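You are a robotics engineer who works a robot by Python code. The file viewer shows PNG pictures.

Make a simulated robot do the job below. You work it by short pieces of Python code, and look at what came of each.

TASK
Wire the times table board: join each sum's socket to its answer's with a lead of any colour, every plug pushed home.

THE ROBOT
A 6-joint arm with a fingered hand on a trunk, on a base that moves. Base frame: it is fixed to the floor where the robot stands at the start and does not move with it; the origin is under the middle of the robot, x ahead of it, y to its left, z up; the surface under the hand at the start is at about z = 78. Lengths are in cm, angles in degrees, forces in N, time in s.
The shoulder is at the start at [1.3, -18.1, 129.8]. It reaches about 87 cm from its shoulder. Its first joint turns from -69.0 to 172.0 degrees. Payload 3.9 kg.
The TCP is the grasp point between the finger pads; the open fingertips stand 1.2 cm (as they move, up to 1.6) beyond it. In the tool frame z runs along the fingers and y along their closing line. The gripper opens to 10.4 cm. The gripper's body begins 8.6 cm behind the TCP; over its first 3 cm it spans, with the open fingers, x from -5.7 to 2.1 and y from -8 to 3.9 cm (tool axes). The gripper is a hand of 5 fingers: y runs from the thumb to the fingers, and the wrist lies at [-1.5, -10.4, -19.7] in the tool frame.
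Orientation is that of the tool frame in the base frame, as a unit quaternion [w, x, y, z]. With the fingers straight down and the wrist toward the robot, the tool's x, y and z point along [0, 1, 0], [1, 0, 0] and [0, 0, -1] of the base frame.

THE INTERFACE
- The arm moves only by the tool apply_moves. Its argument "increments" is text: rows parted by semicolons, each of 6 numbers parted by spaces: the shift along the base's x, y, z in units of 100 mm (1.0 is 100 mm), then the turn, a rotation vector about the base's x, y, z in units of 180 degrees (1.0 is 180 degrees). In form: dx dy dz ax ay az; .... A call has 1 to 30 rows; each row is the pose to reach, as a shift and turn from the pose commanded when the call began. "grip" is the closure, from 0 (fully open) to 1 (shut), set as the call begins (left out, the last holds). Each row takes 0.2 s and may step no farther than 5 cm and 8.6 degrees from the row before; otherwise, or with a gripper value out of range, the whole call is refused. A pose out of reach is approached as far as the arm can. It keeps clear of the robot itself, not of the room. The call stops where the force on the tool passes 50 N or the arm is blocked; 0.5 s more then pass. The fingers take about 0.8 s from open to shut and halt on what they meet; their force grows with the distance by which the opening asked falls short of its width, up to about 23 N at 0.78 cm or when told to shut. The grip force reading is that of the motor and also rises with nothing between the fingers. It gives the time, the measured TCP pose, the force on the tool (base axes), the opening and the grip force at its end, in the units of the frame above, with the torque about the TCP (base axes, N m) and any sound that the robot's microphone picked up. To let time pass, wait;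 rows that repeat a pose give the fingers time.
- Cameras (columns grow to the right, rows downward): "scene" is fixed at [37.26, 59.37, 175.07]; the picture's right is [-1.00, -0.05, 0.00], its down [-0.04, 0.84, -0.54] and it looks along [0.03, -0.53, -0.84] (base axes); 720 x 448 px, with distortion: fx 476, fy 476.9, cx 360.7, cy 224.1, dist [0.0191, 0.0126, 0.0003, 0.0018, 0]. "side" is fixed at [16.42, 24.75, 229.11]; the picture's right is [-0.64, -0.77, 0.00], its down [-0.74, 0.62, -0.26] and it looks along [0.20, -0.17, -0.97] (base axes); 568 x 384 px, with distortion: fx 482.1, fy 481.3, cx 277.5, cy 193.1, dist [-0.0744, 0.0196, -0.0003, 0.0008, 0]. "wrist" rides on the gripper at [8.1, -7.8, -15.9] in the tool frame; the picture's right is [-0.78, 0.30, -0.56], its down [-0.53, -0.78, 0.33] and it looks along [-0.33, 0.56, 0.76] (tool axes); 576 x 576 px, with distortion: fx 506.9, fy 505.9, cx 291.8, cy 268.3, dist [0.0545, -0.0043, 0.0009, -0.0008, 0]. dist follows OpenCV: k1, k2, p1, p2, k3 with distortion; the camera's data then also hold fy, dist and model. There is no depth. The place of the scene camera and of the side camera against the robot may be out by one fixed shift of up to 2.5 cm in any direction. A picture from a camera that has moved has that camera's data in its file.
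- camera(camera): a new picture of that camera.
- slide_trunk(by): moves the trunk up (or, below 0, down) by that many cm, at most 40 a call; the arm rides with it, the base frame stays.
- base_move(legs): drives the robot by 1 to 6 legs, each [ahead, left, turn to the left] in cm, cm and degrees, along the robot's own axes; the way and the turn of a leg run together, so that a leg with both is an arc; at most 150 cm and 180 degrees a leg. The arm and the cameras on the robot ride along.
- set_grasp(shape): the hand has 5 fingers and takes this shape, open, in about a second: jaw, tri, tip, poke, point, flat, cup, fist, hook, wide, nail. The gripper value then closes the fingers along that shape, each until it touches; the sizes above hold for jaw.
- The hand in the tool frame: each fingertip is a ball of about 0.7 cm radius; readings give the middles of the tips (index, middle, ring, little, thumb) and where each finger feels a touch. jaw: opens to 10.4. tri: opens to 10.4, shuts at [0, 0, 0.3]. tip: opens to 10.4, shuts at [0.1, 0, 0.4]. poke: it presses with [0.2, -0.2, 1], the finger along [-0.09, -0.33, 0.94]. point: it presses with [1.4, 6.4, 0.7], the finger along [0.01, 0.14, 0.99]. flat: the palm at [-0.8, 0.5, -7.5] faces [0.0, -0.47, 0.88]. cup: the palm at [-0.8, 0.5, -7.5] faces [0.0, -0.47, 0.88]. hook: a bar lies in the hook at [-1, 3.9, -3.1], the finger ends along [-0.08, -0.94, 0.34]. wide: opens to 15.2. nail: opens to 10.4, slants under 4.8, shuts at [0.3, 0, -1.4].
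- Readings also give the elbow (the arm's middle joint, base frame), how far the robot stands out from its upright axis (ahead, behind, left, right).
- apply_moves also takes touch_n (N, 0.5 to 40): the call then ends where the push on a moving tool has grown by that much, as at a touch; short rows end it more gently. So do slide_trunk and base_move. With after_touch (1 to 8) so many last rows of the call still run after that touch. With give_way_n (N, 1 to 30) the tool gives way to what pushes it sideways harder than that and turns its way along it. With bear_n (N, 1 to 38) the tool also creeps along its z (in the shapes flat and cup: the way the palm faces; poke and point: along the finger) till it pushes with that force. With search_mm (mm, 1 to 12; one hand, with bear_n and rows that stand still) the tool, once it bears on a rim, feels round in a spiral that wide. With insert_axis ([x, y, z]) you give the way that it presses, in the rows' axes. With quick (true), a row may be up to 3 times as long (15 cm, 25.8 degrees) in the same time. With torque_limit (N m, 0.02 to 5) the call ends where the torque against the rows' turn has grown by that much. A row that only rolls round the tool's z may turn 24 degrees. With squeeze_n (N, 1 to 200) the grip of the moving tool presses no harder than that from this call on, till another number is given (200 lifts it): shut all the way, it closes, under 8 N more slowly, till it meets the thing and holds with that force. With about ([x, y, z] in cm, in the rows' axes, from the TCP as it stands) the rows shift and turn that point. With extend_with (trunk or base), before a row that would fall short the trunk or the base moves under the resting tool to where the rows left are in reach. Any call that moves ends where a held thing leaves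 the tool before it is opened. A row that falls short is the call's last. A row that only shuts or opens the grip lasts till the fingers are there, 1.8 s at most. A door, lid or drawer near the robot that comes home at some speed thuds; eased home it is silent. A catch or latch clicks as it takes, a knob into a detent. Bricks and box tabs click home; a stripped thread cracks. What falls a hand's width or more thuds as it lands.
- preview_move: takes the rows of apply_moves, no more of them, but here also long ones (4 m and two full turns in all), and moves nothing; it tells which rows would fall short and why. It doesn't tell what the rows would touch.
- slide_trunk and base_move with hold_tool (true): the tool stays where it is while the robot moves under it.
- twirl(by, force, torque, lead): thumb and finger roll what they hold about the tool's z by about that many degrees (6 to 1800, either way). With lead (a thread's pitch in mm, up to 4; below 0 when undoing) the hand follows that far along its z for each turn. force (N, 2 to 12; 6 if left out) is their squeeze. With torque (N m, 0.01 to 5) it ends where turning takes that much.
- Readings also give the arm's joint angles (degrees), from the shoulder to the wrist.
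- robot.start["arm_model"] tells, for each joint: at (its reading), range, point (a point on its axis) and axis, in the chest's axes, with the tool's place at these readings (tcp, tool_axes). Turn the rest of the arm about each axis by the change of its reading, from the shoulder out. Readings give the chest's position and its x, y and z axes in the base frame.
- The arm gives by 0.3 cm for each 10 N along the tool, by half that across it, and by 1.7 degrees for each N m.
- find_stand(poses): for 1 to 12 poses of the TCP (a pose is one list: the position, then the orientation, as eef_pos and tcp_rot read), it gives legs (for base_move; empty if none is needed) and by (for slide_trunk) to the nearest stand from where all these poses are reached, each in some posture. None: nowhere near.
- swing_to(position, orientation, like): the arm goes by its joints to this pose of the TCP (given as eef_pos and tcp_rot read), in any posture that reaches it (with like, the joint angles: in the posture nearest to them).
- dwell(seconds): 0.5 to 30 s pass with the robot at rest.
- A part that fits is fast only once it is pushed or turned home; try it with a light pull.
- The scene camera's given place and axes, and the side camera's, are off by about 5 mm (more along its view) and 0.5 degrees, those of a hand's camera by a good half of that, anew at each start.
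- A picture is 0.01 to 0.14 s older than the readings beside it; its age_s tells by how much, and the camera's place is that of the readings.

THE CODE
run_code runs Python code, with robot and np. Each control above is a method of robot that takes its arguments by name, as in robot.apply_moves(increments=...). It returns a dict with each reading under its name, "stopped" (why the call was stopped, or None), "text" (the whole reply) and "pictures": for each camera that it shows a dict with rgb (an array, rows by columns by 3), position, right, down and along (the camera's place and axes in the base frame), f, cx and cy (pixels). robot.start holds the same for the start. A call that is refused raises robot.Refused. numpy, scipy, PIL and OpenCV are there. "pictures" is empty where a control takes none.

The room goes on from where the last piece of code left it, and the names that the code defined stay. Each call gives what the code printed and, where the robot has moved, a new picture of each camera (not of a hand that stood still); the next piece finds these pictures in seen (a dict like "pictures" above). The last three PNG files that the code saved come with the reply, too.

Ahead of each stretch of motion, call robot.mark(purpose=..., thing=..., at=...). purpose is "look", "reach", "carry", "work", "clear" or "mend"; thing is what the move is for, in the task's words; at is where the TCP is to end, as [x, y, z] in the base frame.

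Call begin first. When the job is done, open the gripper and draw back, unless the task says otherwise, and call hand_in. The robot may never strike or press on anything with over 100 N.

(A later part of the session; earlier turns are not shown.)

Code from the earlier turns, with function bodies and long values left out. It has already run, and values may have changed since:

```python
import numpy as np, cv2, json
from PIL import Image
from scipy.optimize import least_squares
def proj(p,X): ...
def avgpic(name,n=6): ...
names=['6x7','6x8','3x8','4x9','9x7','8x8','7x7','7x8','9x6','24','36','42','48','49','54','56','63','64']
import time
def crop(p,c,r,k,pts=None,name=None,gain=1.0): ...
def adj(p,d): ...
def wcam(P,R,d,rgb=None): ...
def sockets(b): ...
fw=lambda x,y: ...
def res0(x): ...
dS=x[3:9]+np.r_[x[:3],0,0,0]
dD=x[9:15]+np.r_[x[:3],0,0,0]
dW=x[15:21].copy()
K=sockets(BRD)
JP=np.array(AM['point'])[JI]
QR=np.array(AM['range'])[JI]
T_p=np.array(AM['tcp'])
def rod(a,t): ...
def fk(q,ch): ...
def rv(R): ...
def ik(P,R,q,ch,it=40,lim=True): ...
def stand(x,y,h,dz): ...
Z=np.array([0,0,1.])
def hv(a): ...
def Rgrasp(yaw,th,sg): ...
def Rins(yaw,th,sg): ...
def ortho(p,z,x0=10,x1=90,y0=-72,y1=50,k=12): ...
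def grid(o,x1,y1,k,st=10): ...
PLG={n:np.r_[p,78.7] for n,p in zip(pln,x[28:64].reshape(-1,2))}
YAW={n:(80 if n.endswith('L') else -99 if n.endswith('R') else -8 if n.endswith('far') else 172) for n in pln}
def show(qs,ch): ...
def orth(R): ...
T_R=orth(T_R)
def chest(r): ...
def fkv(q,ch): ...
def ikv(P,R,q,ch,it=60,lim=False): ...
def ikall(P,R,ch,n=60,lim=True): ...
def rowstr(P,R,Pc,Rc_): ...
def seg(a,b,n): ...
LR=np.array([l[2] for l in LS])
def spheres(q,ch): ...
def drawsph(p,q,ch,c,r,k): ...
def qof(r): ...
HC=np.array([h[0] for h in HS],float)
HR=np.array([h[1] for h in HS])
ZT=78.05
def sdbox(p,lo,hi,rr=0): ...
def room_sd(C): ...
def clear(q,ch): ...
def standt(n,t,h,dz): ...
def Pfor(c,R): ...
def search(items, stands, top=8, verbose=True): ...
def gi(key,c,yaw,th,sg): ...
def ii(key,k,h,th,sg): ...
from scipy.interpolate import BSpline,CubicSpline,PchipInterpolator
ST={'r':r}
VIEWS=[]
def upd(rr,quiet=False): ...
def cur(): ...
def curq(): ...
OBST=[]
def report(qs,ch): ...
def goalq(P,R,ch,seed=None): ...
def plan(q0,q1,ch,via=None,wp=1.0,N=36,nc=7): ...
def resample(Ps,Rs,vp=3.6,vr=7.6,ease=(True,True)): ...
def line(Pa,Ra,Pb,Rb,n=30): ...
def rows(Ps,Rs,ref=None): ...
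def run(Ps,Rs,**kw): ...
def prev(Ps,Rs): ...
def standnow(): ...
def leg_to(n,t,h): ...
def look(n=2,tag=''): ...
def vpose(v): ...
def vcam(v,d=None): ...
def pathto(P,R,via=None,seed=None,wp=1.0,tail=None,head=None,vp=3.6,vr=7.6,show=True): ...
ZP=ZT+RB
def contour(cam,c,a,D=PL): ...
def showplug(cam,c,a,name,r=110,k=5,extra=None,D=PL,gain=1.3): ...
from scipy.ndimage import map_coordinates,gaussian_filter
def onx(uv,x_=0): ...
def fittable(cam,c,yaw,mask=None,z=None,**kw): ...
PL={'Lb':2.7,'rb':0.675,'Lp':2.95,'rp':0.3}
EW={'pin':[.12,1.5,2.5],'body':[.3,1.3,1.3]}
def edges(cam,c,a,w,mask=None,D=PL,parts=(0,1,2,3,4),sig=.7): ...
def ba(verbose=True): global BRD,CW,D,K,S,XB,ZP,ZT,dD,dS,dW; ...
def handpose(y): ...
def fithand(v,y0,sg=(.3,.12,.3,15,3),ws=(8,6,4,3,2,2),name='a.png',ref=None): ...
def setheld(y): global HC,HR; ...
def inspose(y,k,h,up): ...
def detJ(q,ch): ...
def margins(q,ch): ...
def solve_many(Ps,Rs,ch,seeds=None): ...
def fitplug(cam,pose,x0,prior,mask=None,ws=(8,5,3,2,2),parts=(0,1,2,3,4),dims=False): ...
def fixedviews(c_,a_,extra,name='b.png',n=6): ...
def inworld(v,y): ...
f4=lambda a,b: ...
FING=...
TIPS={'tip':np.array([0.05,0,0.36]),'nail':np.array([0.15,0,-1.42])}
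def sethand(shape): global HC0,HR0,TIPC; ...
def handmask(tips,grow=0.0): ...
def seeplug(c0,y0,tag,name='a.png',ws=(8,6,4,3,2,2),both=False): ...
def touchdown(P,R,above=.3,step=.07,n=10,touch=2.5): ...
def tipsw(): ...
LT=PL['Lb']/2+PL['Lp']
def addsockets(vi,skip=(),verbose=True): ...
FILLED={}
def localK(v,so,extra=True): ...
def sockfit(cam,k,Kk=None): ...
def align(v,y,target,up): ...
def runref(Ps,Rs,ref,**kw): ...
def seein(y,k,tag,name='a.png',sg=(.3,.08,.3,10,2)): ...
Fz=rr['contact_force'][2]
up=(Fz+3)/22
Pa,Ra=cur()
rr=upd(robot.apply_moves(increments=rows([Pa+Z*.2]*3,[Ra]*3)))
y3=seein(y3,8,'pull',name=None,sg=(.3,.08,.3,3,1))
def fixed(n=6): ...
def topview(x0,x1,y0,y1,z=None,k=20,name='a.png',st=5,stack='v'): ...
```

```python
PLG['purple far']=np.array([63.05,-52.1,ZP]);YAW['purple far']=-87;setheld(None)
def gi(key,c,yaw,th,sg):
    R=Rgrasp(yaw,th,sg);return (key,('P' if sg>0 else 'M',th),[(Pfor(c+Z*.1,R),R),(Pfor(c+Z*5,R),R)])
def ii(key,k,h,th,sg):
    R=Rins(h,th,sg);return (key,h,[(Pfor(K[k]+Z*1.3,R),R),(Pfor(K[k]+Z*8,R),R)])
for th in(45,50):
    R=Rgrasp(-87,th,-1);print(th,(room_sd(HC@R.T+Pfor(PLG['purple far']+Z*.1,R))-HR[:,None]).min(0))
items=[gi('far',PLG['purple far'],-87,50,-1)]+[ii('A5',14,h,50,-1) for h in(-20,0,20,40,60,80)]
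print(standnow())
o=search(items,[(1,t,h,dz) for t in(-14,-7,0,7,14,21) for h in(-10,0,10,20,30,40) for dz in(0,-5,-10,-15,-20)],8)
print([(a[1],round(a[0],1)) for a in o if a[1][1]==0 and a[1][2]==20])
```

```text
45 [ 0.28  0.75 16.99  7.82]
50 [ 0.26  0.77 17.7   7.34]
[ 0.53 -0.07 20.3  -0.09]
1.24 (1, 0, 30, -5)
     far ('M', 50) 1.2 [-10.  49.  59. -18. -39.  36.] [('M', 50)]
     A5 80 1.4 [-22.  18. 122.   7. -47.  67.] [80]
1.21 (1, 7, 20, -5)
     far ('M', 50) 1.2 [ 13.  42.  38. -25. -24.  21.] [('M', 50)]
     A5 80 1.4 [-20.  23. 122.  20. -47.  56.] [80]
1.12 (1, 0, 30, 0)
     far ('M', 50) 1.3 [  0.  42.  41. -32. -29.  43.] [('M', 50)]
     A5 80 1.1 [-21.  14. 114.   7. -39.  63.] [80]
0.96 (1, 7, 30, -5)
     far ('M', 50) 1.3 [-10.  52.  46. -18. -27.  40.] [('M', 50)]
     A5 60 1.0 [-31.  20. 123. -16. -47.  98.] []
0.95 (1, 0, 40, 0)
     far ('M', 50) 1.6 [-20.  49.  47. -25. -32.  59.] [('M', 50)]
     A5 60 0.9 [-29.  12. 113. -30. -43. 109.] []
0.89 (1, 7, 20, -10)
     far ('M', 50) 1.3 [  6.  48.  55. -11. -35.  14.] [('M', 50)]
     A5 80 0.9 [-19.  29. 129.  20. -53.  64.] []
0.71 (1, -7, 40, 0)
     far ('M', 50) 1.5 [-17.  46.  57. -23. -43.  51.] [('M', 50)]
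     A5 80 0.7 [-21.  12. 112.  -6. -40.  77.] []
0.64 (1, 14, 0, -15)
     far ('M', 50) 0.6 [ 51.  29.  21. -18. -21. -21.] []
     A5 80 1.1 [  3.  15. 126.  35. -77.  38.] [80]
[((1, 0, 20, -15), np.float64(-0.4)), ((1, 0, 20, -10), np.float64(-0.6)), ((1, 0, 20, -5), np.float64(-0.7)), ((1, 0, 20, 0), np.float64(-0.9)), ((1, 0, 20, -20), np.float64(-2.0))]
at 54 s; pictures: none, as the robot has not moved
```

```python
CI=(np.zeros(3),np.eye(3));WP=T_R.T@(JP[4]-T_p)
SE3=np.array([[10,20,80,-55,-50,0],[10,30,80,25,-55,0],[0,45,80,105,-65,0]],float)
def baseok(n,t,h):
    for tl in(48.3,-52.8):
        if np.hypot(25-n,max(abs(t-tl)-2,0))<30:return False
    return n<=1.6 and -45<t<62
def evalstands(poses,stands):
    """score and joints of every pose from every stand"""
    chs=[standt(*s_) for s_ in stands];C=np.array([c_[0] for c_ in chs]);M=np.array([c_[1] for c_ in chs]);ns=len(stands)
    SC=np.full((len(poses),ns),-9.);QQ=np.zeros((len(poses),ns,6))
    for ip,(P,R) in enumerate(poses):
        p=np.einsum('nji,nj->ni',M,P-C);Rr=M.transpose(0,2,1)@R;w=p+Rr@WP;d=np.linalg.norm(w-JP[1],axis=1)
        idx=np.where((d<66.5)&(d>22)&(sdbox(w,[-18,-15.5,-130],[17.8,15.5,-19.5],7)>5))[0]
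        if not len(idx):continue
        k=len(SE3);q=np.tile(SE3,(len(idx),1));pp=np.repeat(p[idx],k,0);RR=np.repeat(Rr[idx],k,0)
        _,r0,_,ax=fkv(q,CI);xa,xb=r0[:,:,0],RR[:,:,0];a7=ax[:,5]
        q[:,5]=np.degrees(np.arctan2((np.cross(xa,xb)*a7).sum(1),(xa*xb).sum(1)))
        q,e=ikv(pp,RR,q,CI,16);q=(q+180)%360-180;good=np.where((e<.15)&(q[:,4]<-8)&(q[:,2]>14)&(np.minimum(q-QR[:,0],QR[:,1]-q).min(1)>0))[0]
        if not len(good):continue
        q=q[good];si=np.repeat(idx,k)[good];a,h=spheres(q,CI);cs=np.concatenate([a,h],1);rr=np.r_[LR,HR]
        sd=(np.minimum(sdbox(cs,[-18,-15.5,-130],[17.8,15.5,-19.5],7),sdbox(cs,[-12,-11,-20],[12,11,30],4))-rr)[:,1:].min(1)
        aw_=np.einsum('nij,nkj->nki',M[si],a)+C[si][:,None];ra=(room_sd(aw_)-LR[:,None]).min((1,2))
        if OBST:
            oc=np.array([o_[0] for o_ in OBST]);orr=np.array([o_[1] for o_ in OBST]);ra=np.minimum(ra,(np.linalg.norm(aw_[:,:,None]-oc,axis=-1)-LR[:,None]-orr).min((1,2))+1)
        sc=np.min([np.minimum(q-QR[:,0],QR[:,1]-q).min(1)/6,(q[:,2]-14)/8,ra/2.5,sd/2.2,(-q[:,4]-8)/9,-detJ(q,CI)/6.5],0)
        for j in np.argsort(sc):SC[ip,si[j]]=sc[j];QQ[ip,si[j]]=q[j]
    return SC,QQ
def scost(a,b):
    a=np.asarray(a,float);b=np.asarray(b,float);d=np.linalg.norm(a[...,:2]-b[...,:2],axis=-1);dh=np.abs(a[...,2]-b[...,2]);dz=np.abs(a[...,3]-b[...,3])
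    return ((d>.3)|(dh>.3))*3+d*.1+dh*.06+(dz>.3)*2+dz*.08
def standgrid(ts=None,hs=None,ns=None,dzs=None):
    n0,t0,h0,z0=standnow();ts=np.arange(-28,60,7) if ts is None else ts;hs=np.arange(-30,91,10) if hs is None else hs
    dzs=[z0]+[z for z in((4,-3,-10,-17,-24) if dzs is None else dzs) if abs(z-z0)>2.5]
    G=[(n,t,h,z) for n in((1,-6,-13) if ns is None else ns) for t in ts for h in hs for z in dzs if baseok(n,t,h)]+[(n0,t0,h0,z) for z in dzs]
    return np.array(G,float)
def choose(keys,G=None,top=5,need=1.0):
    """keys: list (in order) of lists of (label, cost, poses); picks stands and alternatives by dynamic programming"""
    G=standgrid() if G is None else G;tab=[]
    for alts in keys:
        best=np.full(len(G),1e6);info=[None]*len(G)
        for lab,cst,po in alts:
            SC,QQ=evalstands(po,G);sc=SC.min(0);ok=(sc>need)&(np.abs(QQ-QQ[0]).max((0,2))<60);c_=np.where(ok,cst+2.5*np.clip(1.8-sc,0,2),1e6)
            for j in np.where(c_<best)[0]:best[j]=c_[j];info[j]=(lab,round(float(sc[j]),1),QQ[0,j].round().astype(int).tolist())
        tab.append((best,info));print('feasible stands',(best<1e5).sum())
    paths=[(0,[],standnow(),curq())]
    for best,info in tab:
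        new=[];pc=np.array([p[0] for p in paths]);ps=np.array([p[2] for p in paths]);pq=np.array([p[3] for p in paths])
        for j in np.where(best<1e5)[0]:
            c_=pc+scost(ps,G[j])+.008*np.abs(pq-info[j][2]).sum(1);i=c_.argmin();new.append((c_[i]+best[j],paths[i][1]+[(G[j].round(1).tolist(),info[j])],G[j],np.array(info[j][2])))
        paths=sorted(new,key=lambda p:p[0])
        if not paths:print('none');return
    for p in paths[:top]:
        print('cost %.1f'%p[0])
        for a in p[1]:print('    ',a)
    return paths
def G_(c,yaw,th,sg,cost=0): return (('P' if sg>0 else 'M',th),cost,gi(0,c,yaw,th,sg)[2])
def I_(k,h,th,sg,cost=0): return ((names[k],h),cost,ii(0,k,h,th,sg)[2])
def addplugobs(k):
    for z in(.7,2,3.3,4.8):OBST.append((K[k]+Z*z,.7 if z<3 else .4))
addplugobs(8)
t0=time.time()
pp=choose([[G_(PLG['purple far'],-87,50,-1)],[I_(14,h,50,-1,abs(h-15)/15) for h in(-15,0,15,30,45,60)]],standgrid(np.arange(-21,36,7),np.arange(-20,51,10)));print(time.time()-t0)
```

```text
feasible stands 148
feasible stands 279
cost 13.8
     ([0.5, -0.1, 20.3, -0.1], (('M', 50), 1.1, [20, 34, 27, -48, -23, 38]))
     ([-13.0, 28.0, 20.0, -0.1], (('54', 15), 2.9, [-7, 28, 88, -23, -56, 128]))
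cost 13.8
     ([0.5, -0.1, 20.3, -0.1], (('M', 50), 1.1, [20, 34, 27, -48, -23, 38]))
     ([-6.0, 28.0, 20.0, -0.1], (('54', 15), 2.1, [-20, 28, 100, -26, -59, 134]))
cost 13.9
     ([0.5, -0.1, 20.3, -0.1], (('M', 50), 1.1, [20, 34, 27, -48, -23, 38]))
     ([-6.0, 21.0, 30.0, -0.1], (('54', 15), 2.0, [-24, 26, 104, -30, -68, 142]))
cost 14.0
     ([0.5, -0.1, 20.3, -0.1], (('M', 50), 1.1, [20, 34, 27, -48, -23, 38]))
     ([-6.0, 14.0, 40.0, -0.1], (('54', 15), 2.0, [-26, 24, 106, -32, -76, 148]))
cost 14.0
     ([0.5, -0.1, 20.3, -0.1], (('M', 50), 1.1, [20, 34, 27, -48, -23, 38]))
     ([-13.0, 21.0, 30.0, -0.1], (('54', 15), 2.6, [-14, 29, 93, -24, -64, 139]))
13.70382285118103
at 54 s; pictures: none, as the robot has not moved
```

```python
def cable_obs(pts,r=.5):
    pts=np.array(pts,float);d=np.r_[0,np.cumsum(np.linalg.norm(np.diff(pts,axis=0),axis=1))]
    return [(p,r) for p in PchipInterpolator(d,pts)(np.arange(0,d[-1]+.01,1.5))]
PLUGOBS=list(OBST)
OBST[:]=PLUGOBS+cable_obs([K[8]+Z*5,[57,-23.5,90.5],[60,-27,90.5],[62.2,-29.6,88.7],[61.5,-34,83],[62,-40,80]])
def hdir():
    z=cur()[1][:,2].copy();z[2]=0;return z/np.linalg.norm(z)
R=Rgrasp(-87,50,-1);P=Pfor(PLG['purple far']+Z*3+np.array([-.3,0,0]),R)
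pa=pathto(P,R,head=-hdir()*2.6+Z*1.3,via=[[53,-29,91],[58,-43,88]],wp=.5,tail=Z*1.0);prev(*pa)
m=margins(ST['qs'][::14],chest(ST['r']));print(m[:,[4,5,6,7,8,9,11,12,13]].round(1));print(ST['qs'][::14].round())
```

```text
q0 [ -17.   58.   93.  132.  -38. -159.] q1 [ 13.  37.  47. -28. -33.  22.]
arm-table 6.9, arm-wall 11.9, arm-cab 4.2, arm-board 9.3, hand-table 4.2, hand-wall 1.1, hand-cab 7.3, hand-board 2.4, self 8.9, plugs 1.9, joint 13.1, -j6 33.0, elbow 46.6, det 7.0
[[53.6, -21.3, 85.6], [54.3, -25.1, 85.7], [56.0, -28.7, 86.6], [57.9, -32.9, 87.1], [59.7, -37.6, 87.1], [61.0, -42.6, 86.3], [61.8, -47.3, 85.1], [62.5, -51.2, 83.6]]
20 rows; preview: every row is in reach
[[ 6.3 18.9 16.6  2.5 13.8  2.3 38.2 92.7 12.3]
 [ 7.5 18.4 14.8  2.4 14.2  2.3 36.9 95.  10.4]
 [ 7.9 17.6 12.9  2.8 14.5  1.9 35.6 97.   8.9]
 [ 8.4 16.7 11.   3.4 14.7  2.  34.6 98.5  7.7]
 [ 8.9 15.5  9.4  3.8 14.8  2.  33.9 99.2  7.1]
 [ 9.  13.8  8.3  4.6 14.8  2.3 33.6 98.9  7. ]
 [ 9.  12.   7.6  5.7 14.6  2.4 33.5 97.6  7.4]
 [ 8.9 10.3  7.3  6.6 14.3  2.1 33.5 95.4  8.3]
 [ 8.5  8.8  7.4  8.4 13.9  2.3 33.5 92.3  9.5]
 [ 8.   7.5  8.  10.9 13.1  4.2 33.5 88.  10.9]
 [ 7.4  6.4  8.8 13.  12.1  5.6 33.5 82.6 12.2]
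 [ 6.7  4.8  9.8 13.1 11.1  6.7 33.3 75.8 13.2]
 [ 6.   3.3 10.9 11.5 10.2  7.6 33.1 67.7 13.9]
 [ 5.2  2.1 12.1 10.   9.5  7.7 33.  58.6 14.1]
 [ 4.4  1.2 13.5  8.4  9.   6.9 33.1 48.8 13.8]]
[[ -17.   58.   93.  132.  -38. -159.]
 [ -18.   61.   95.  123.  -37. -144.]
 [ -18.   64.   97.  114.  -36. -130.]
 [ -19.   66.   98.  104.  -35. -115.]
 [ -19.   67.   99.   94.  -34. -101.]
 [ -18.   66.   99.   83.  -34.  -87.]
 [ -17.   65.   98.   72.  -33.  -74.]
 [ -16.   62.   95.   60.  -33.  -62.]
 [ -14.   59.   92.   48.  -34.  -50.]
 [ -12.   55.   88.   35.  -34.  -38.]
 [  -9.   51.   83.   23.  -33.  -27.]
 [  -5.   47.   76.   10.  -33.  -16.]
 [   0.   43.   68.   -2.  -33.   -4.]
 [   5.   40.   59.  -14.  -33.    7.]
 [  11.   37.   49.  -26.  -33.   19.]]
at 54 s; pictures: scene, wrist, side
```

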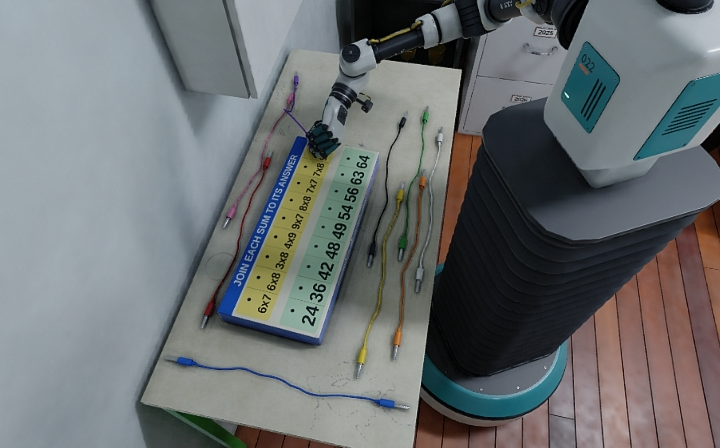

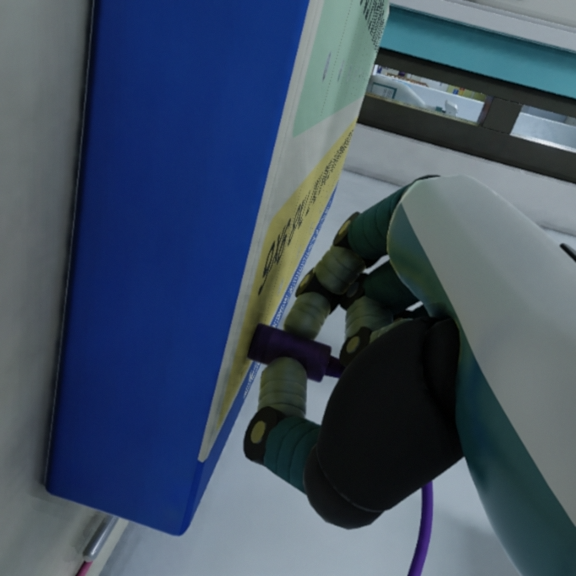

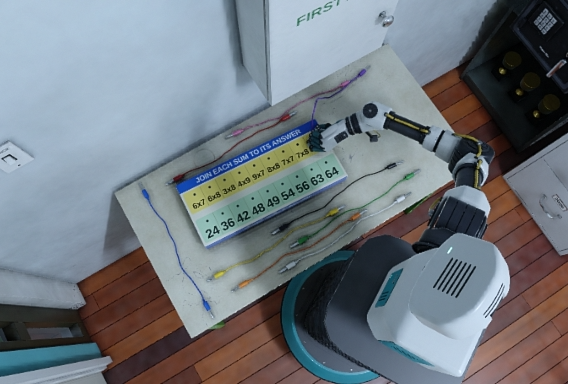

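```python
FING['nail']+=[([.15,2,-1.4],.66),([.15,-2,-1.45],.68)];sethand('nail')
GO=0.77
def release(thing):
    Pa,Ra=cur();robot.mark(purpose='clear',thing=thing,at=(Pa-hdir()*2.6+Z*1.3).round(1).tolist())
    return upd(robot.apply_moves(increments=rows([Pa],[Ra]),grip=GO))
rr=release('purple plug in 9x6')
pa=pathto(P,R,head=-hdir()*2.8+Z*1.4,via=[[53,-29,91],[58,-43,88]],wp=.5,tail=Z*1.0)
robot.mark(purpose='reach',thing='second plug of the purple lead',at=(P-Z*3).round(1).tolist())
rr=run(*pa)
c1,y1,_=seeplug(PLG['purple far'],-87,'pre purple2',both=True,ws=(10,8,6,4,3,2,2))
```

```text
t 56.0 stop None P [56.03, -20.28, 84.32] F [0.4, -0.3, -0.2] T [-0.03, 0.01, 0.0] w 2.44 0.1 q [ -10.   51.   89.  120.  -43. -153.]
    mean force : [-0.12, -0.41, -1.0]
    joints allow a turn about the tool's z of : [40.0, -80.0]
q0 [ -17.   58.   93.  132.  -38. -159.] q1 [ 13.  37.  46. -29. -33.  22.]
arm-table 6.9, arm-wall 11.9, arm-cab 4.5, arm-board 9.3, hand-table 4.0, hand-wall 1.1, hand-cab 7.4, hand-board 2.4, self 8.9, plugs 1.9, joint 13.1, -j6 32.6, elbow 45.7, det 7.0
[[53.4, -21.3, 85.7], [54.3, -25.1, 85.9], [56.1, -28.8, 86.8], [58.0, -32.9, 87.2], [59.7, -37.7, 87.0], [61.0, -42.6, 86.3], [61.8, -47.3, 85.1], [62.5, -51.2, 83.6]]
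t 60.4 stop None P [62.79, -53.36, 80.95] F [0.1, 0.3, -0.2] T [0.02, 0.03, -0.01] w 2.44 0.1 q [ 13.  36.  44. -31. -32.  24.]
    joints allow a turn about the tool's z of : [40.0, -60.0]
pre purple2 plug [ 63.15 -52.23  78.75] -92.4 (46, 0.51) in tool [  2.45   0.58   0.64 130.03  -5.43]
at 60 s; pictures: scene, wrist, side, a.png
```

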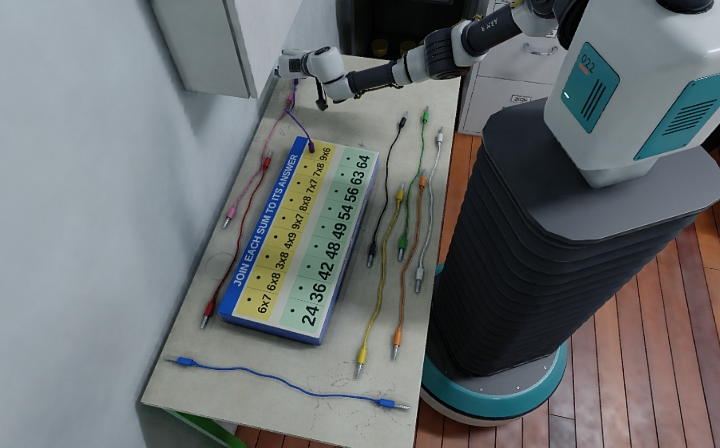

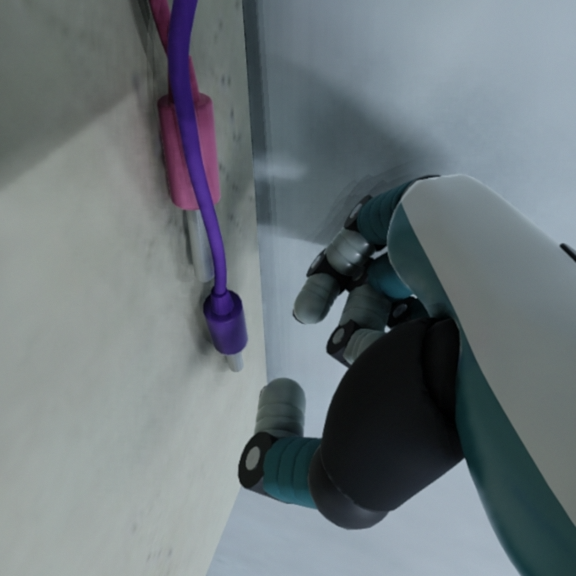

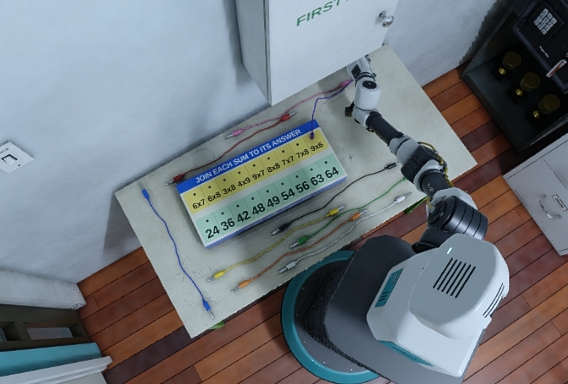

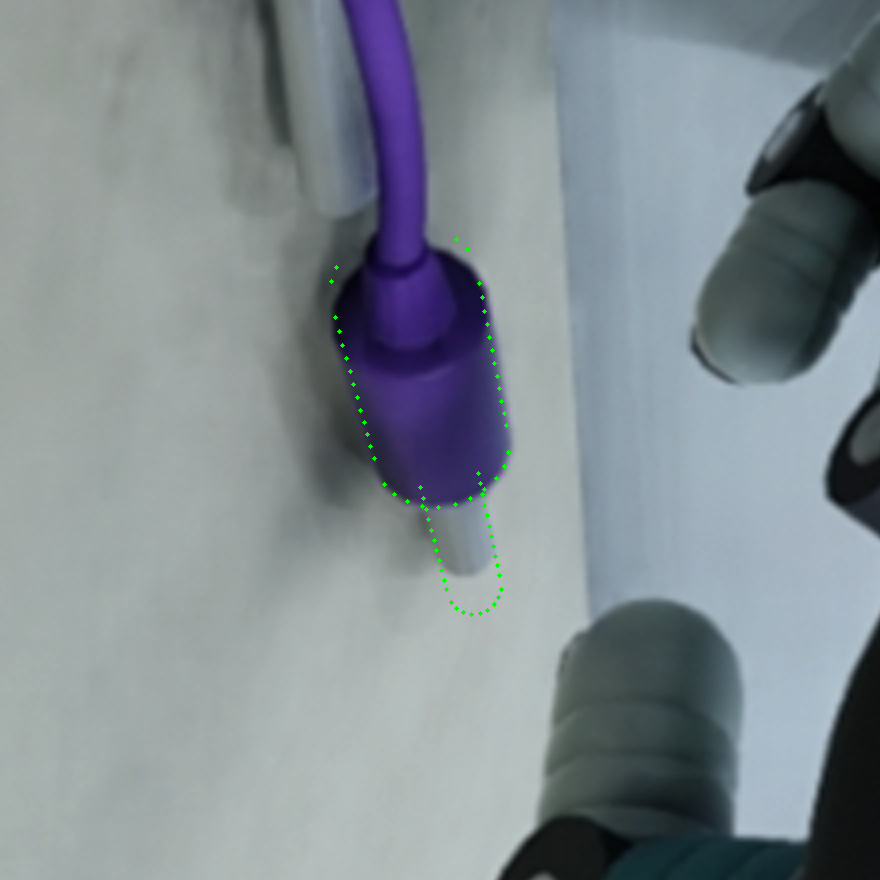

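```python
def contour(cam,c,a,D=PL,vis=False):
    o=np.array(cam['position']);vv=c-o;vp=vv-(vv@a)*a;d=np.linalg.norm(vp);e=vp/d;n=np.cross(a,e);hb=D['Lb']/2;X=[];Nn=[];I=[];V=[]
    for sgn in(1,-1):
        for rad,ts,idn in((D['rb'],np.linspace(-hb+.15,hb-.15,12),0),(D['rp'],np.linspace(hb+.3,hb+D['Lp']-D['rp']-.1,11),1)):
            m=sgn*n*np.sqrt(1-(rad/d)**2)-e*rad/d;X.append(c+np.outer(ts,a)+rad*m);Nn.append(np.tile(m,(len(ts),1)));I+=[idn]*len(ts);V+=[True]*len(ts)
    ph=np.radians(np.linspace(-72,72,11))
    for end in(1,-1):
        ce=c+a*hb*end;w=(o-ce)/np.linalg.norm(o-ce);fc=w@a*end
        for side in(1,-1):
            m=side*np.outer(np.cos(ph),e)+np.outer(np.sin(ph),n);X.append(ce+D['rb']*m);I+=[2 if end>0 else 3]*11
            Nn.append(m if abs(fc)>.3 else np.tile(a*end,(11,1)))
            if side>0:V+=list((fc>.04)&(np.abs(np.sin(ph))*D['rb']>(.38 if end>0 else .5)))
            else:V+=[bool(fc<.04 or fc>.25)]*11
    ct=c+a*(hb+D['Lp']-D['rp']);w=(ct-o)/np.linalg.norm(ct-o);ap=a-(a@w)*w;ap/=np.linalg.norm(ap);nn=np.cross(w,ap);ph=np.radians(np.linspace(-70,70,9))
    m=np.outer(np.cos(ph),ap)+np.outer(np.sin(ph),nn);X.append(ct+D['rp']*m);Nn.append(m);I+=[4]*9;V+=[True]*9
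    X=np.concatenate(X);Nn=np.concatenate(Nn);I=np.array(I)
    if not vis:return X,Nn,I
    V=np.array(V);pin=np.isin(I,(1,4));tt=np.linspace(0,6,60);dirs=(o-X[pin])/np.linalg.norm(o-X[pin],axis=1)[:,None];Q=X[pin][:,None]+dirs[:,None]*tt[None,:,None]-c;al=Q@a
    hid=((np.abs(al)<hb+.05)&(np.linalg.norm(Q-al[...,None]*a,axis=-1)<D['rb']+.05)).any(1);V[np.where(pin)[0][hid]]=False
    if 'floor' in cam:V&=~(pin&(X[:,2]<cam['floor']+.15))
    return X,Nn,I,V
def edges(cam,c,a,w,mask=None,D=PL,parts=(0,1,2,3,4),sig=.7):
    X,Nn,I,V=contour(cam,c,a,D,True);u=proj(cam,X);vd=X-cam['position'];vd/=np.linalg.norm(vd,axis=1)[:,None]
    rim=np.isin(I,(2,3));tg=np.where((I<2)[:,None],a,np.cross(vd,Nn));rad=X-c-np.outer((X-c)@a,a);tg[rim]=np.cross(a,rad[rim]);tg/=np.linalg.norm(tg,axis=1)[:,None]+1e-9
    ta=proj(cam,X+.02*tg)-u;n=np.c_[-ta[:,1],ta[:,0]];n/=np.linalg.norm(n,axis=1)[:,None]+1e-9
    if 'lab' not in cam:cam['lab']=gaussian_filter(cv2.cvtColor(cam['rgb'].astype(np.float32)/255,cv2.COLOR_RGB2Lab),(sig,sig,0))
    ts=np.arange(-w-.5,w+.51,.25);pp=u[:,None]+n[:,None]*ts[None,:,None]
    pr=np.stack([map_coordinates(cam['lab'][...,k],[pp[...,1],pp[...,0]],order=1,mode='nearest') for k in range(3)],-1)
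    g=pr[:,4:]-pr[:,:-4];tt=ts[2:-2];wt=np.where(np.isin(I,(1,4))[:,None],EW['pin'],EW['body']);g=np.linalg.norm(g*wt[:,None],axis=-1)
    j=(g*np.exp(-.5*(tt/(w*.9))**2)).argmax(1);k=np.arange(len(j))
    for it in range(3):
        j=np.clip(j+(g[k,np.minimum(j+1,len(tt)-1)]>g[k,j])-1*(g[k,np.maximum(j-1,0)]>g[k,j]),0,len(tt)-1)
    ok=V&(g[k,j]>1.0)&np.isin(I,parts)&(j>0)&(j<len(tt)-1);H,W_=cam['rgb'].shape[:2];ok&=(u[:,0]>2)&(u[:,0]<W_-3)&(u[:,1]>2)&(u[:,1]<H-3)
    if mask is not None:ok&=mask[np.clip(u[:,1].astype(int),0,H-1),np.clip(u[:,0].astype(int),0,W_-1)]==0
    return u+n*tt[j][:,None],n,ok,np.minimum(g[k,j]/3.5,1)
def fitplug(cam,pose,x0,prior,mask=None,ws=(8,5,3,2,2),parts=(0,1,2,3,4),dims=False):
    x_=np.array(x0,float)
    for w in ws:
        e,n,ok,wt=edges(cam,*pose(x_),w,mask,PL,parts);fs=max(1,w/3);ww=np.ones(ok.sum())
        if ok.sum()<6:return x_,(int(ok.sum()),9,0)
        raw=lambda y:((proj(cam,contour(cam,*pose(y),PL)[0])-e)*n).sum(1)[ok]
        for it in range(2):
            x_=least_squares(lambda y:np.r_[raw(y)*wt[ok]/.7*ww*.6,prior(y)],x_,method='lm').x;r_=raw(x_);ww=1/np.sqrt(1+(r_/.7/fs)**2)
    return x_,(int(ok.sum()),round(float(np.median(np.abs(r_))),2),round(float((np.exp(-.5*(r_/.7)**2)*wt[ok]).sum()-.5*(prior(x_)**2).sum()),1))
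def multifit(cam,pose,starts,prior,mask,ws):
    return max((fitplug(cam,pose,x0,prior,mask,ws) for x0 in starts),key=lambda a:a[1][2])
def fittable(cam,c,yaw,mask=None,z=None,sg=(3,30),multi=False,ws=(8,5,3,2,2)):
    z=ZP if z is None else z;pose=lambda y:(np.r_[y[:2],z],hv(y[2]));pr=lambda y:np.r_[(y[:2]-c[:2])/sg[0],(y[2]-yaw)/sg[1]]
    st_=[[c[0],c[1],yaw]]+([[*(c[:2]+hv(yaw)[:2]*u+hv(yaw+90)[:2]*w),yaw+dy] for u,w,dy in((.3,0,0),(-.3,0,0),(0,.25,0),(0,-.25,0),(0,0,6),(0,0,-6))] if multi else [])
    x_,qq=multifit(cam,pose,st_,pr,mask,ws);return np.r_[x_[:2],z],x_[2],qq
def showplug(cam,c,a,name,r=110,k=5,extra=None,D=PL,gain=1.2):
    o,(x0,y0,k)=crop(cam,proj(cam,c+a*1.2),r,k,extra,gain=gain);X,_,_,V=contour(cam,c,a,D,True)
    for u in proj(cam,X[V]):cv2.circle(o,(int(round((u[0]-x0+.5)*k-.5)),int(round((u[1]-y0+.5)*k-.5))),2,(0,255,0),-1)
    if name:Image.fromarray(o).save(name)
    return o
v=VIEWS[-1];c=vcam(v);mk=handmask(v['tips'],.06)
c1,y1,qq=fittable(c,PLG['purple far'],-87,mk[0]|mk[1],sg=(.3,6),multi=True,ws=(6,4,3,2,2));print(c1,y1,qq)
pose5=lambda y:(np.array(y[:3]),hv(y[3])*np.cos(np.radians(y[4]))-Z*np.sin(np.radians(y[4])))
y5,qq=fitplug(c,pose5,[*c1,y1,0],lambda y:np.r_[(y[:2]-PLG['purple far'][:2])/.3,(y[2]-ZP)/.2,y[4]/8],mk[0]|mk[1],ws=(4,3,2,2));print(y5,qq)
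Image.fromarray(np.hstack([showplug(c,c1,hv(y1),None,60,6),showplug(c,*pose5(y5),None,60,6)])).save('a.png')
```

```text
[ 63.14 -52.22  78.75] -91.71824756332107 (53, 0.36, 34.5)
[ 62.98 -51.92  78.86 -91.17   0.69] (52, 0.28, 37.8)
at 60 s; pictures: a.png
```

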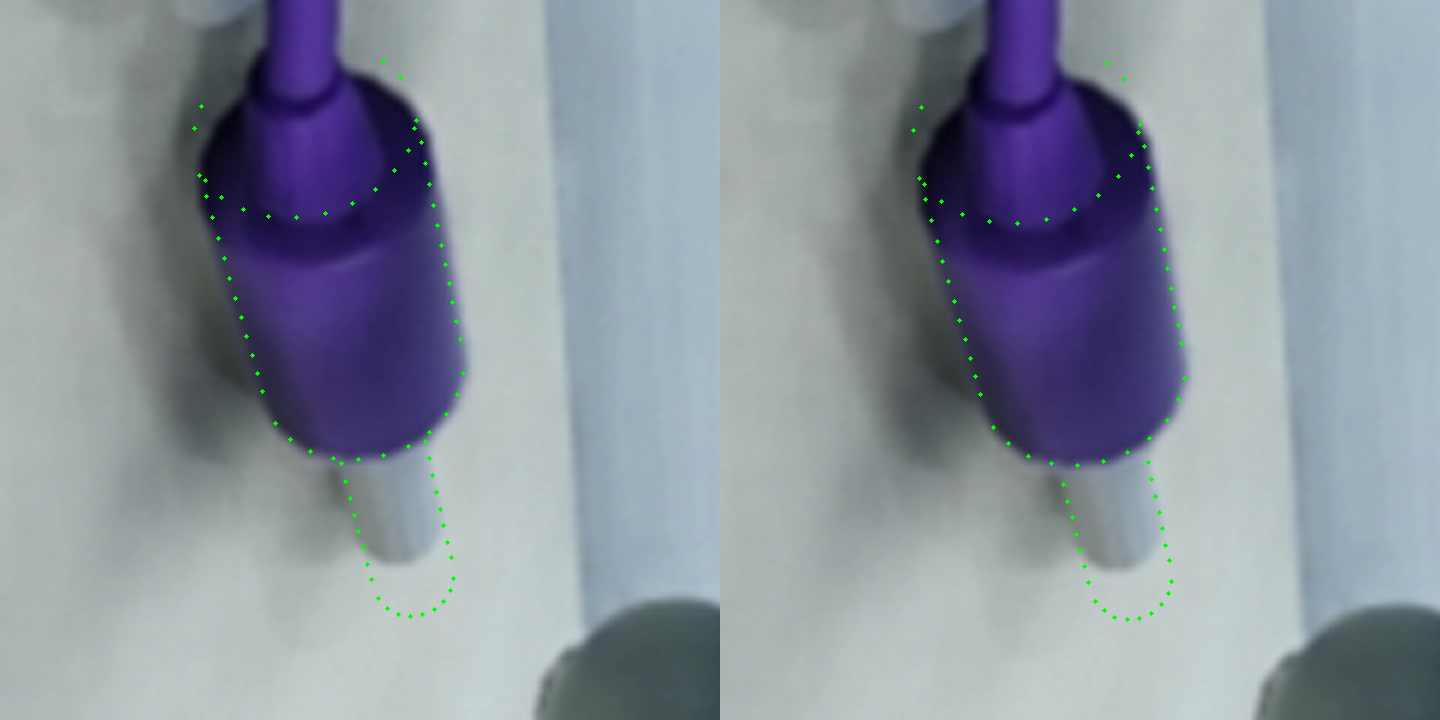

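```python
def poseT(y,zt=None):
    zt=ZT if zt is None else zt;f_=np.radians(y[3]);zc=max(PL['rb']*np.cos(f_)+PL['Lb']/2*np.sqrt(np.sin(f_)**2+1e-5)-.004,PL['rp']+(LT-PL['rp'])*np.sin(f_))
    return np.array([y[0],y[1],zt+zc]),hv(y[2])*np.cos(f_)-Z*np.sin(f_)
def fitT(cam,c0,yaw,mask,pitch=0,sg=(.3,8,5),ws=(6,4,3,2,2),zt=None,wide=True):
    pr=lambda y:np.r_[(y[:2]-c0[:2])/sg[0],(y[2]-yaw)/sg[1],(y[3]-pitch)/sg[2]]
    st_=[[*c0[:2],yaw,pitch]]
    if wide:st_+=[[*(c0[:2]+hv(yaw)[:2]*u+hv(yaw+90)[:2]*w),yaw+dy,pitch+dp] for u,w,dy,dp in((.3,0,0,0),(-.3,0,0,0),(0,.25,0,0),(0,-.25,0,0),(0,0,5,0),(0,0,-5,0),(0,0,0,7),(0,.2,3,6),(0,-.2,-3,6))]
    return multifit(cam,lambda y:poseT(y,zt),st_,pr,mask,ws)
yT,qq=fitT(c,PLG['purple far'],-86,mk[0]|mk[1],ws=(4,3,2,2));print(yT,qq,poseT(yT))
y5,qq=fitplug(c,pose5,[*poseT(yT)[0],*yT[2:]],lambda y:np.r_[(y[:2]-PLG['purple far'][:2])/.3,(y[2]-ZP)/.3,y[4]/10],mk[0]|mk[1],ws=(4,3,2,2));print(y5,qq)
Image.fromarray(np.hstack([showplug(c,*poseT(yT),None,60,6),showplug(c,*pose5(y5),None,60,6)])).save('a.png')
```

```text
[ 62.99 -52.2  -84.21   4.91] (64, 0.32, 46.8) (array([ 62.99, -52.2 ,  78.85]), array([ 0.1 , -0.99, -0.09]))
[ 62.87 -51.98  78.93 -83.97   5.05] (64, 0.27, 47.8)
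at 60 s; pictures: a.png
```

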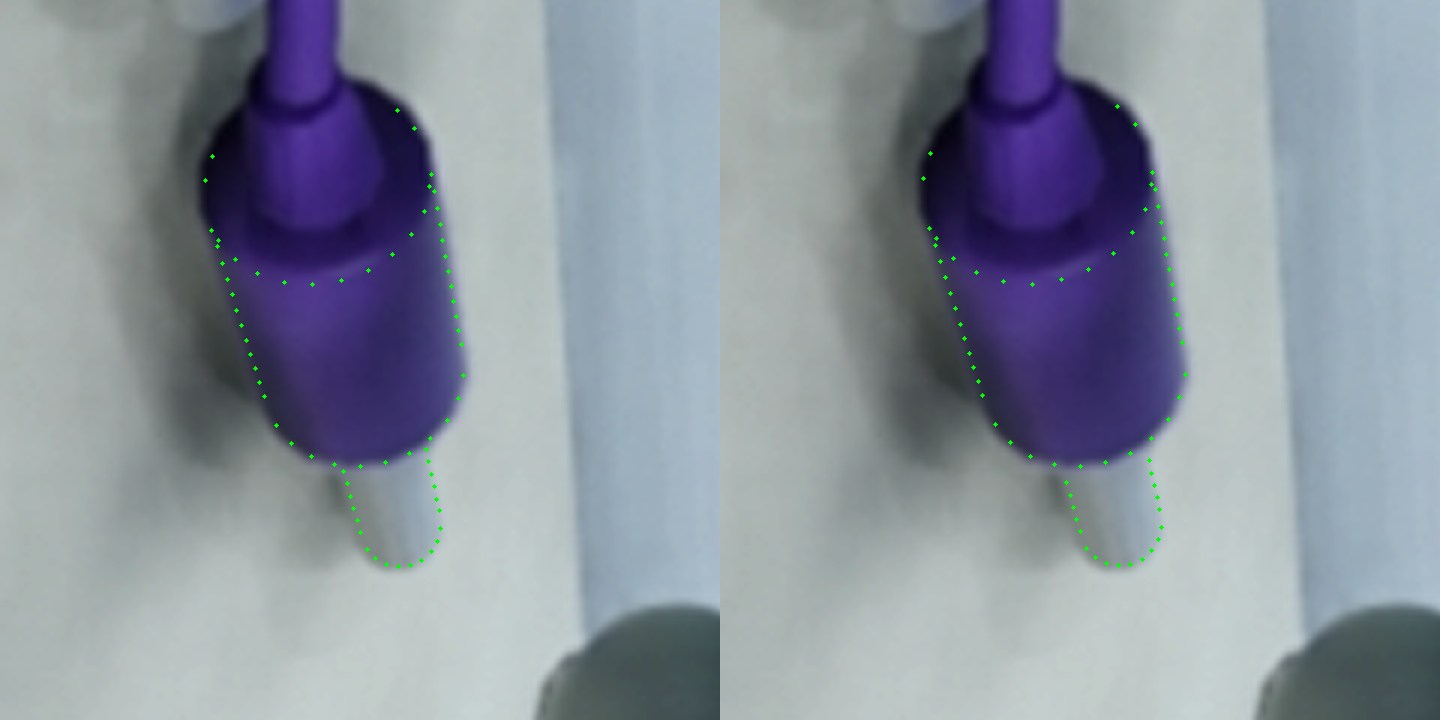

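```python
def intool(v,c_,a_):
    Pv,Rv=vpose(v);ct,at=Rv.T@(c_-Pv),Rv.T@a_;return np.r_[ct,np.degrees(np.arctan2(at[2],at[0])),np.degrees(np.arcsin(at[1]))]
def seeT(c0,yaw,pitch,tag,name='a.png',sg=(.3,8,5),both=True,wide=True,ws=(5,3,2,2),r=80):
    v=look(2,tag);c=vcam(v);mk=handmask(v['tips'],.06);yT,qq=fitT(c,c0,yaw,mk[0]|mk[1] if both else mk[0],pitch,sg,ws,wide=wide);c_,a_=poseT(yT)
    print(tag,'plug',c_,'yaw %.1f pitch %.1f'%tuple(yT[2:]),qq,'in tool',intool(v,c_,a_))
    if name:showplug(c,c_,a_,name,r,int(440/r))
    return c_,a_,yT
TIPC=TIPS['nail']=np.array([.2,-.1,-1.42])
cP,aP=(poseT(yT)[0]+y5[:3])/2,poseT(yT)[1]
R=Rgrasp(yT[2],48,-1);P=Pfor(cP-aP*.35,R);print((room_sd(HC@R.T+P)-HR[:,None]).min(0))
v=VIEWS[-1];ref=vpose(v);a=resample(*line(*ref,P+Z*.4,R),vp=.9,ease=(True,False))
robot.mark(purpose='reach',thing='second plug of the purple lead',at=P.round(1).tolist())
rr=runref(np.r_[a[0],[P+Z*h for h in(.28,.18,.09,0)]],np.r_[a[1],[R]*4],ref,touch_n=3);print(P,tipsw()[[0,4]])
c2,a2,yT2=seeT(cP,yT[2],yT[3],'down',sg=(.15,3,3))
```

```text
[ 0.22  1.   17.29  7.84]
t 63.2 stop stopped in row 8: the force on the tool changed by as much as was asked; the commanded pose now lies on the row's line, as far along as the tool got P [63.39, -52.91, 78.14] F [-0.7, 0.9, 1.6] T [0.01, 0.01, -0.02] w 2.41 0.1 q [ 17.  35.  33. -39. -22.  30.]
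    touch : [None, None, None, None, [0.86, -1.49, -0.76]]
    joints allow a turn about the tool's z of : [0.0, 0.0]
    stopped in row 8 : the force on the tool changed by as much as was asked; the commanded pose now lies on the row's line, as far along as the tool got
[ 63.12 -52.92  78.12] [[ 65.15 -51.56  78.96]
 [ 61.23 -51.94  78.99]]
down plug [ 62.93 -52.22  78.9 ] yaw -80.0 pitch 7.1 (38, 0.28, 27.5) in tool [ -0.08  -0.21  -1.   124.82   3.81]
at 63 s; pictures: scene, wrist, side, a.png
```

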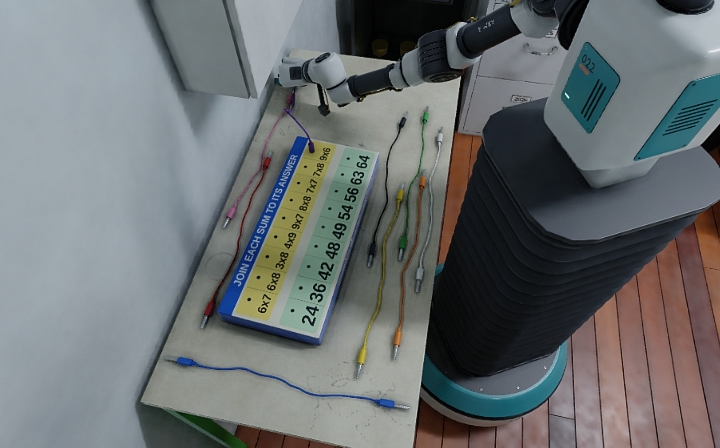

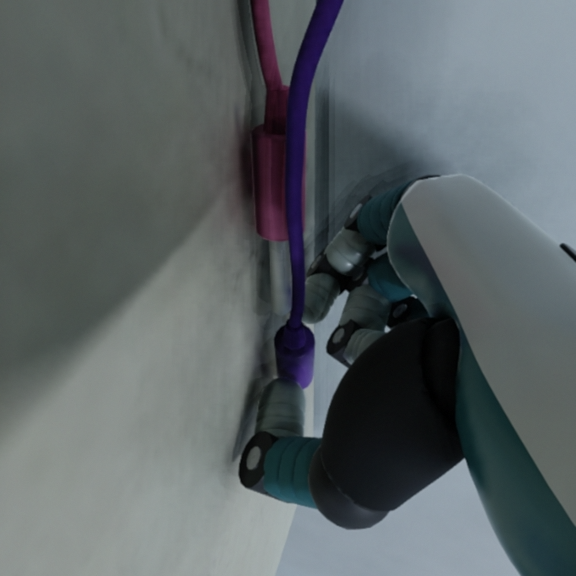

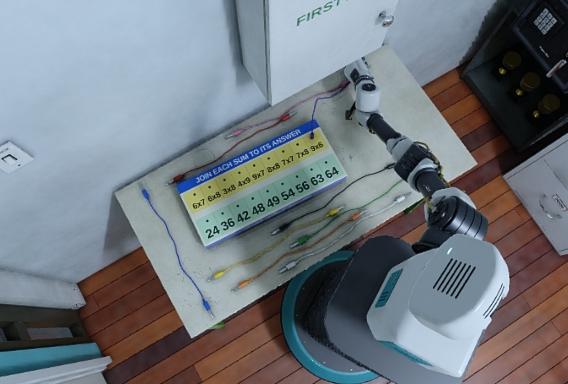

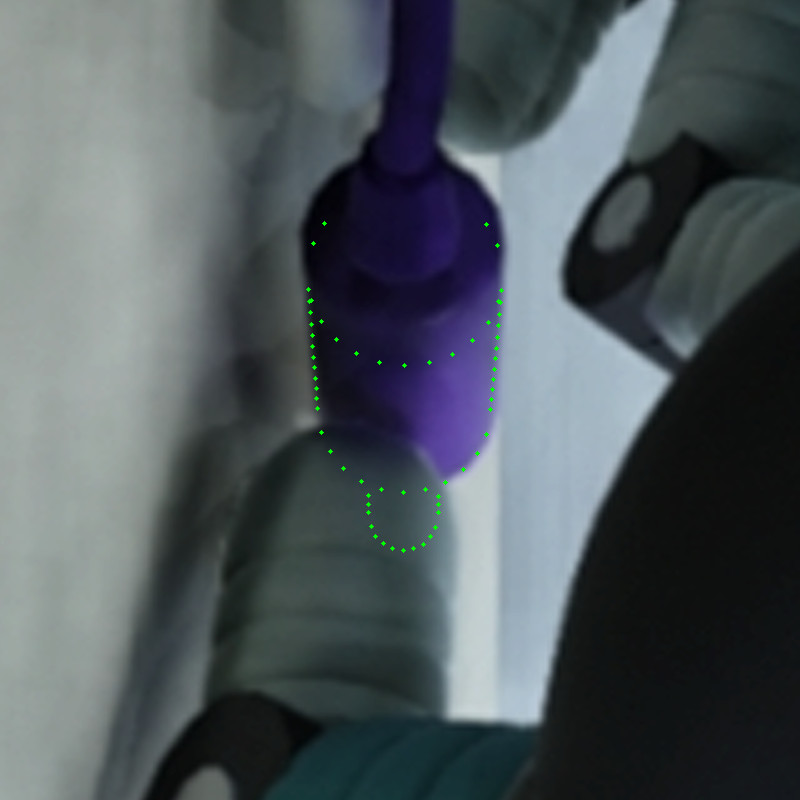

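```python
def shut(bear=3):
    Pa,Ra=cur();rr=upd(robot.apply_moves(increments=rows([Pa]*4,[Ra]*4),grip=1.0,squeeze_n=5,bear_n=bear,insert_axis=[0,0,-1]));print(rr['fingertips'][0],rr['fingertips'][4],tipsw()[[0,4]].tolist());return rr
rr=shut()
v=look(4,'shut');c=vcam(v)
o=crop(c,(295,355),60,8,gain=2.2)[0];Image.fromarray(o).save('b.png')
print(intool(v,cP,aP))
```

```text
t 64.7 stop None P [63.39, -52.91, 78.19] F [0.1, -0.4, 4.0] T [0.01, -0.01, -0.02] w 0.93 5.1 q [ 17.  35.  34. -39. -22.  30.]
    mean force : [0.73, -0.31, 2.99]
    touch : [[0.44, 0.6, -0.96], None, None, None, [0.38, -0.83, -1.42]]
    joints allow a turn about the tool's z of : [0.0, 0.0]
[0.38, 1.02, -1.31] [0.25, -1.33, -1.56] [[64.27536391996622, -51.58354807209363, 78.78795987505478], [61.92689708027591, -51.728814681263614, 79.04389173148384]]
[  0.04  -0.19  -1.06 127.06  -0.36]
at 65 s; pictures: scene, wrist, side, b.png
```

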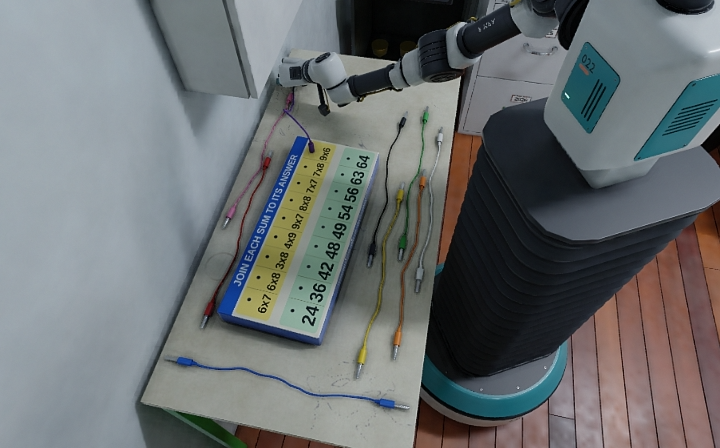

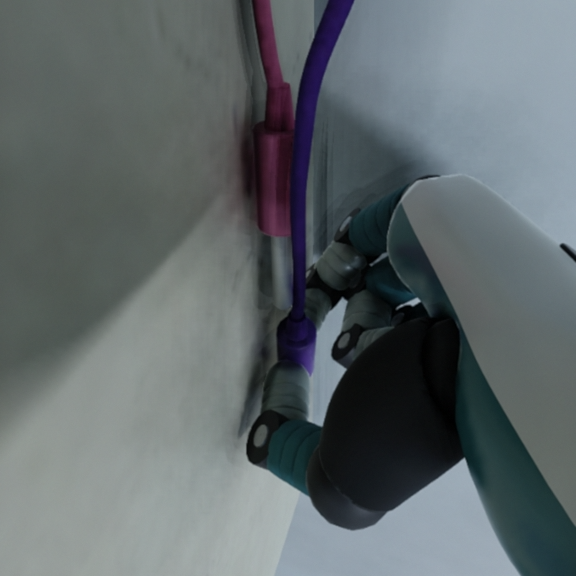

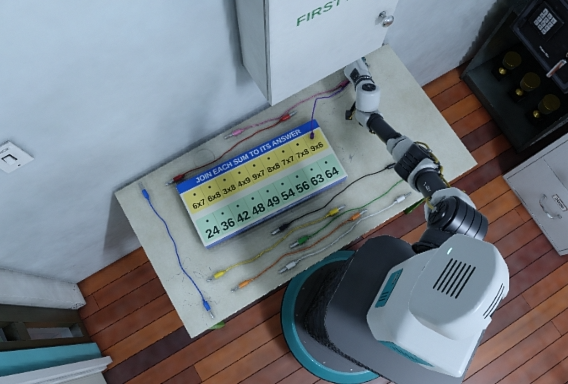

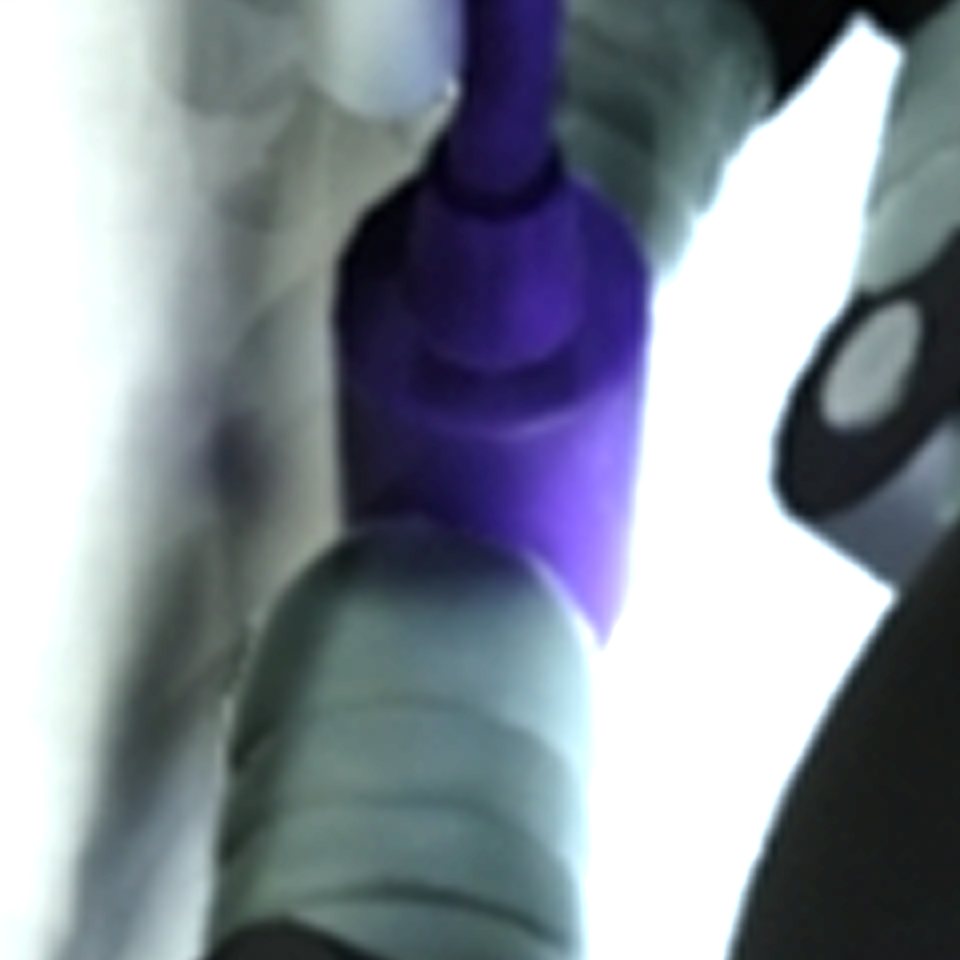

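```python
def handcam(v,c_=None):
    cam=wcam(np.zeros(3),np.eye(3),dW,v['rgb']);u=proj(cam,TIPC if c_ is None else c_).astype(int);pt=v['rgb'][u[1]-25:u[1]+25,u[0]-25:u[0]+25]
    g=float(np.clip(110/np.percentile(pt.max(-1),60),1,2.6));cam['rgb']=np.clip(v['rgb']*g,0,255).astype(np.uint8);return cam
def fithand(v,y0,sg=(.3,.12,.3,15,3),ws=(5,3,2,2),name='a.png',ref=None,wide=True,r=None):
    cam=handcam(v);mk=handmask(v['tips'],.06);ref=np.array(y0 if ref is None else ref,float);y0=np.array(y0,float)
    st_=[y0]+([y0+d for d in([0,0,0,3,0],[0,0,0,-3,0],[0,0,0,0,3],[0,0,0,0,-3],[.2,0,0,0,0],[-.2,0,0,0,0],[0,.15,0,0,0],[0,-.15,0,0,0])] if wide else [])
    y,qq=multifit(cam,handpose,st_,lambda y:(y-ref)/sg,mk[0],ws);c_,a_=handpose(y)
    print('in hand',y,qq,'tip',c_+a_*LT,'pinch',v['tips'][[0,4]].mean(0))
    r=r or(110 if a_[0]>0 else 55)
    if name:showplug(cam,c_,a_,name,r,440//r,gain=1.1)
    return y
y0=intool(v,cP,aP);y0[1]=-.13
yh0=fithand(v,y0,sg=(.15,.06,.15,3,2));setheld(yh0)
```

```text
in hand [  0.2   -0.04  -1.37 126.12  -2.07] (38, 0.44, 24.3) tip [-2.36 -0.2   2.14] pinch [ 0.32 -0.16 -1.44]
at 65 s; pictures: a.png
```

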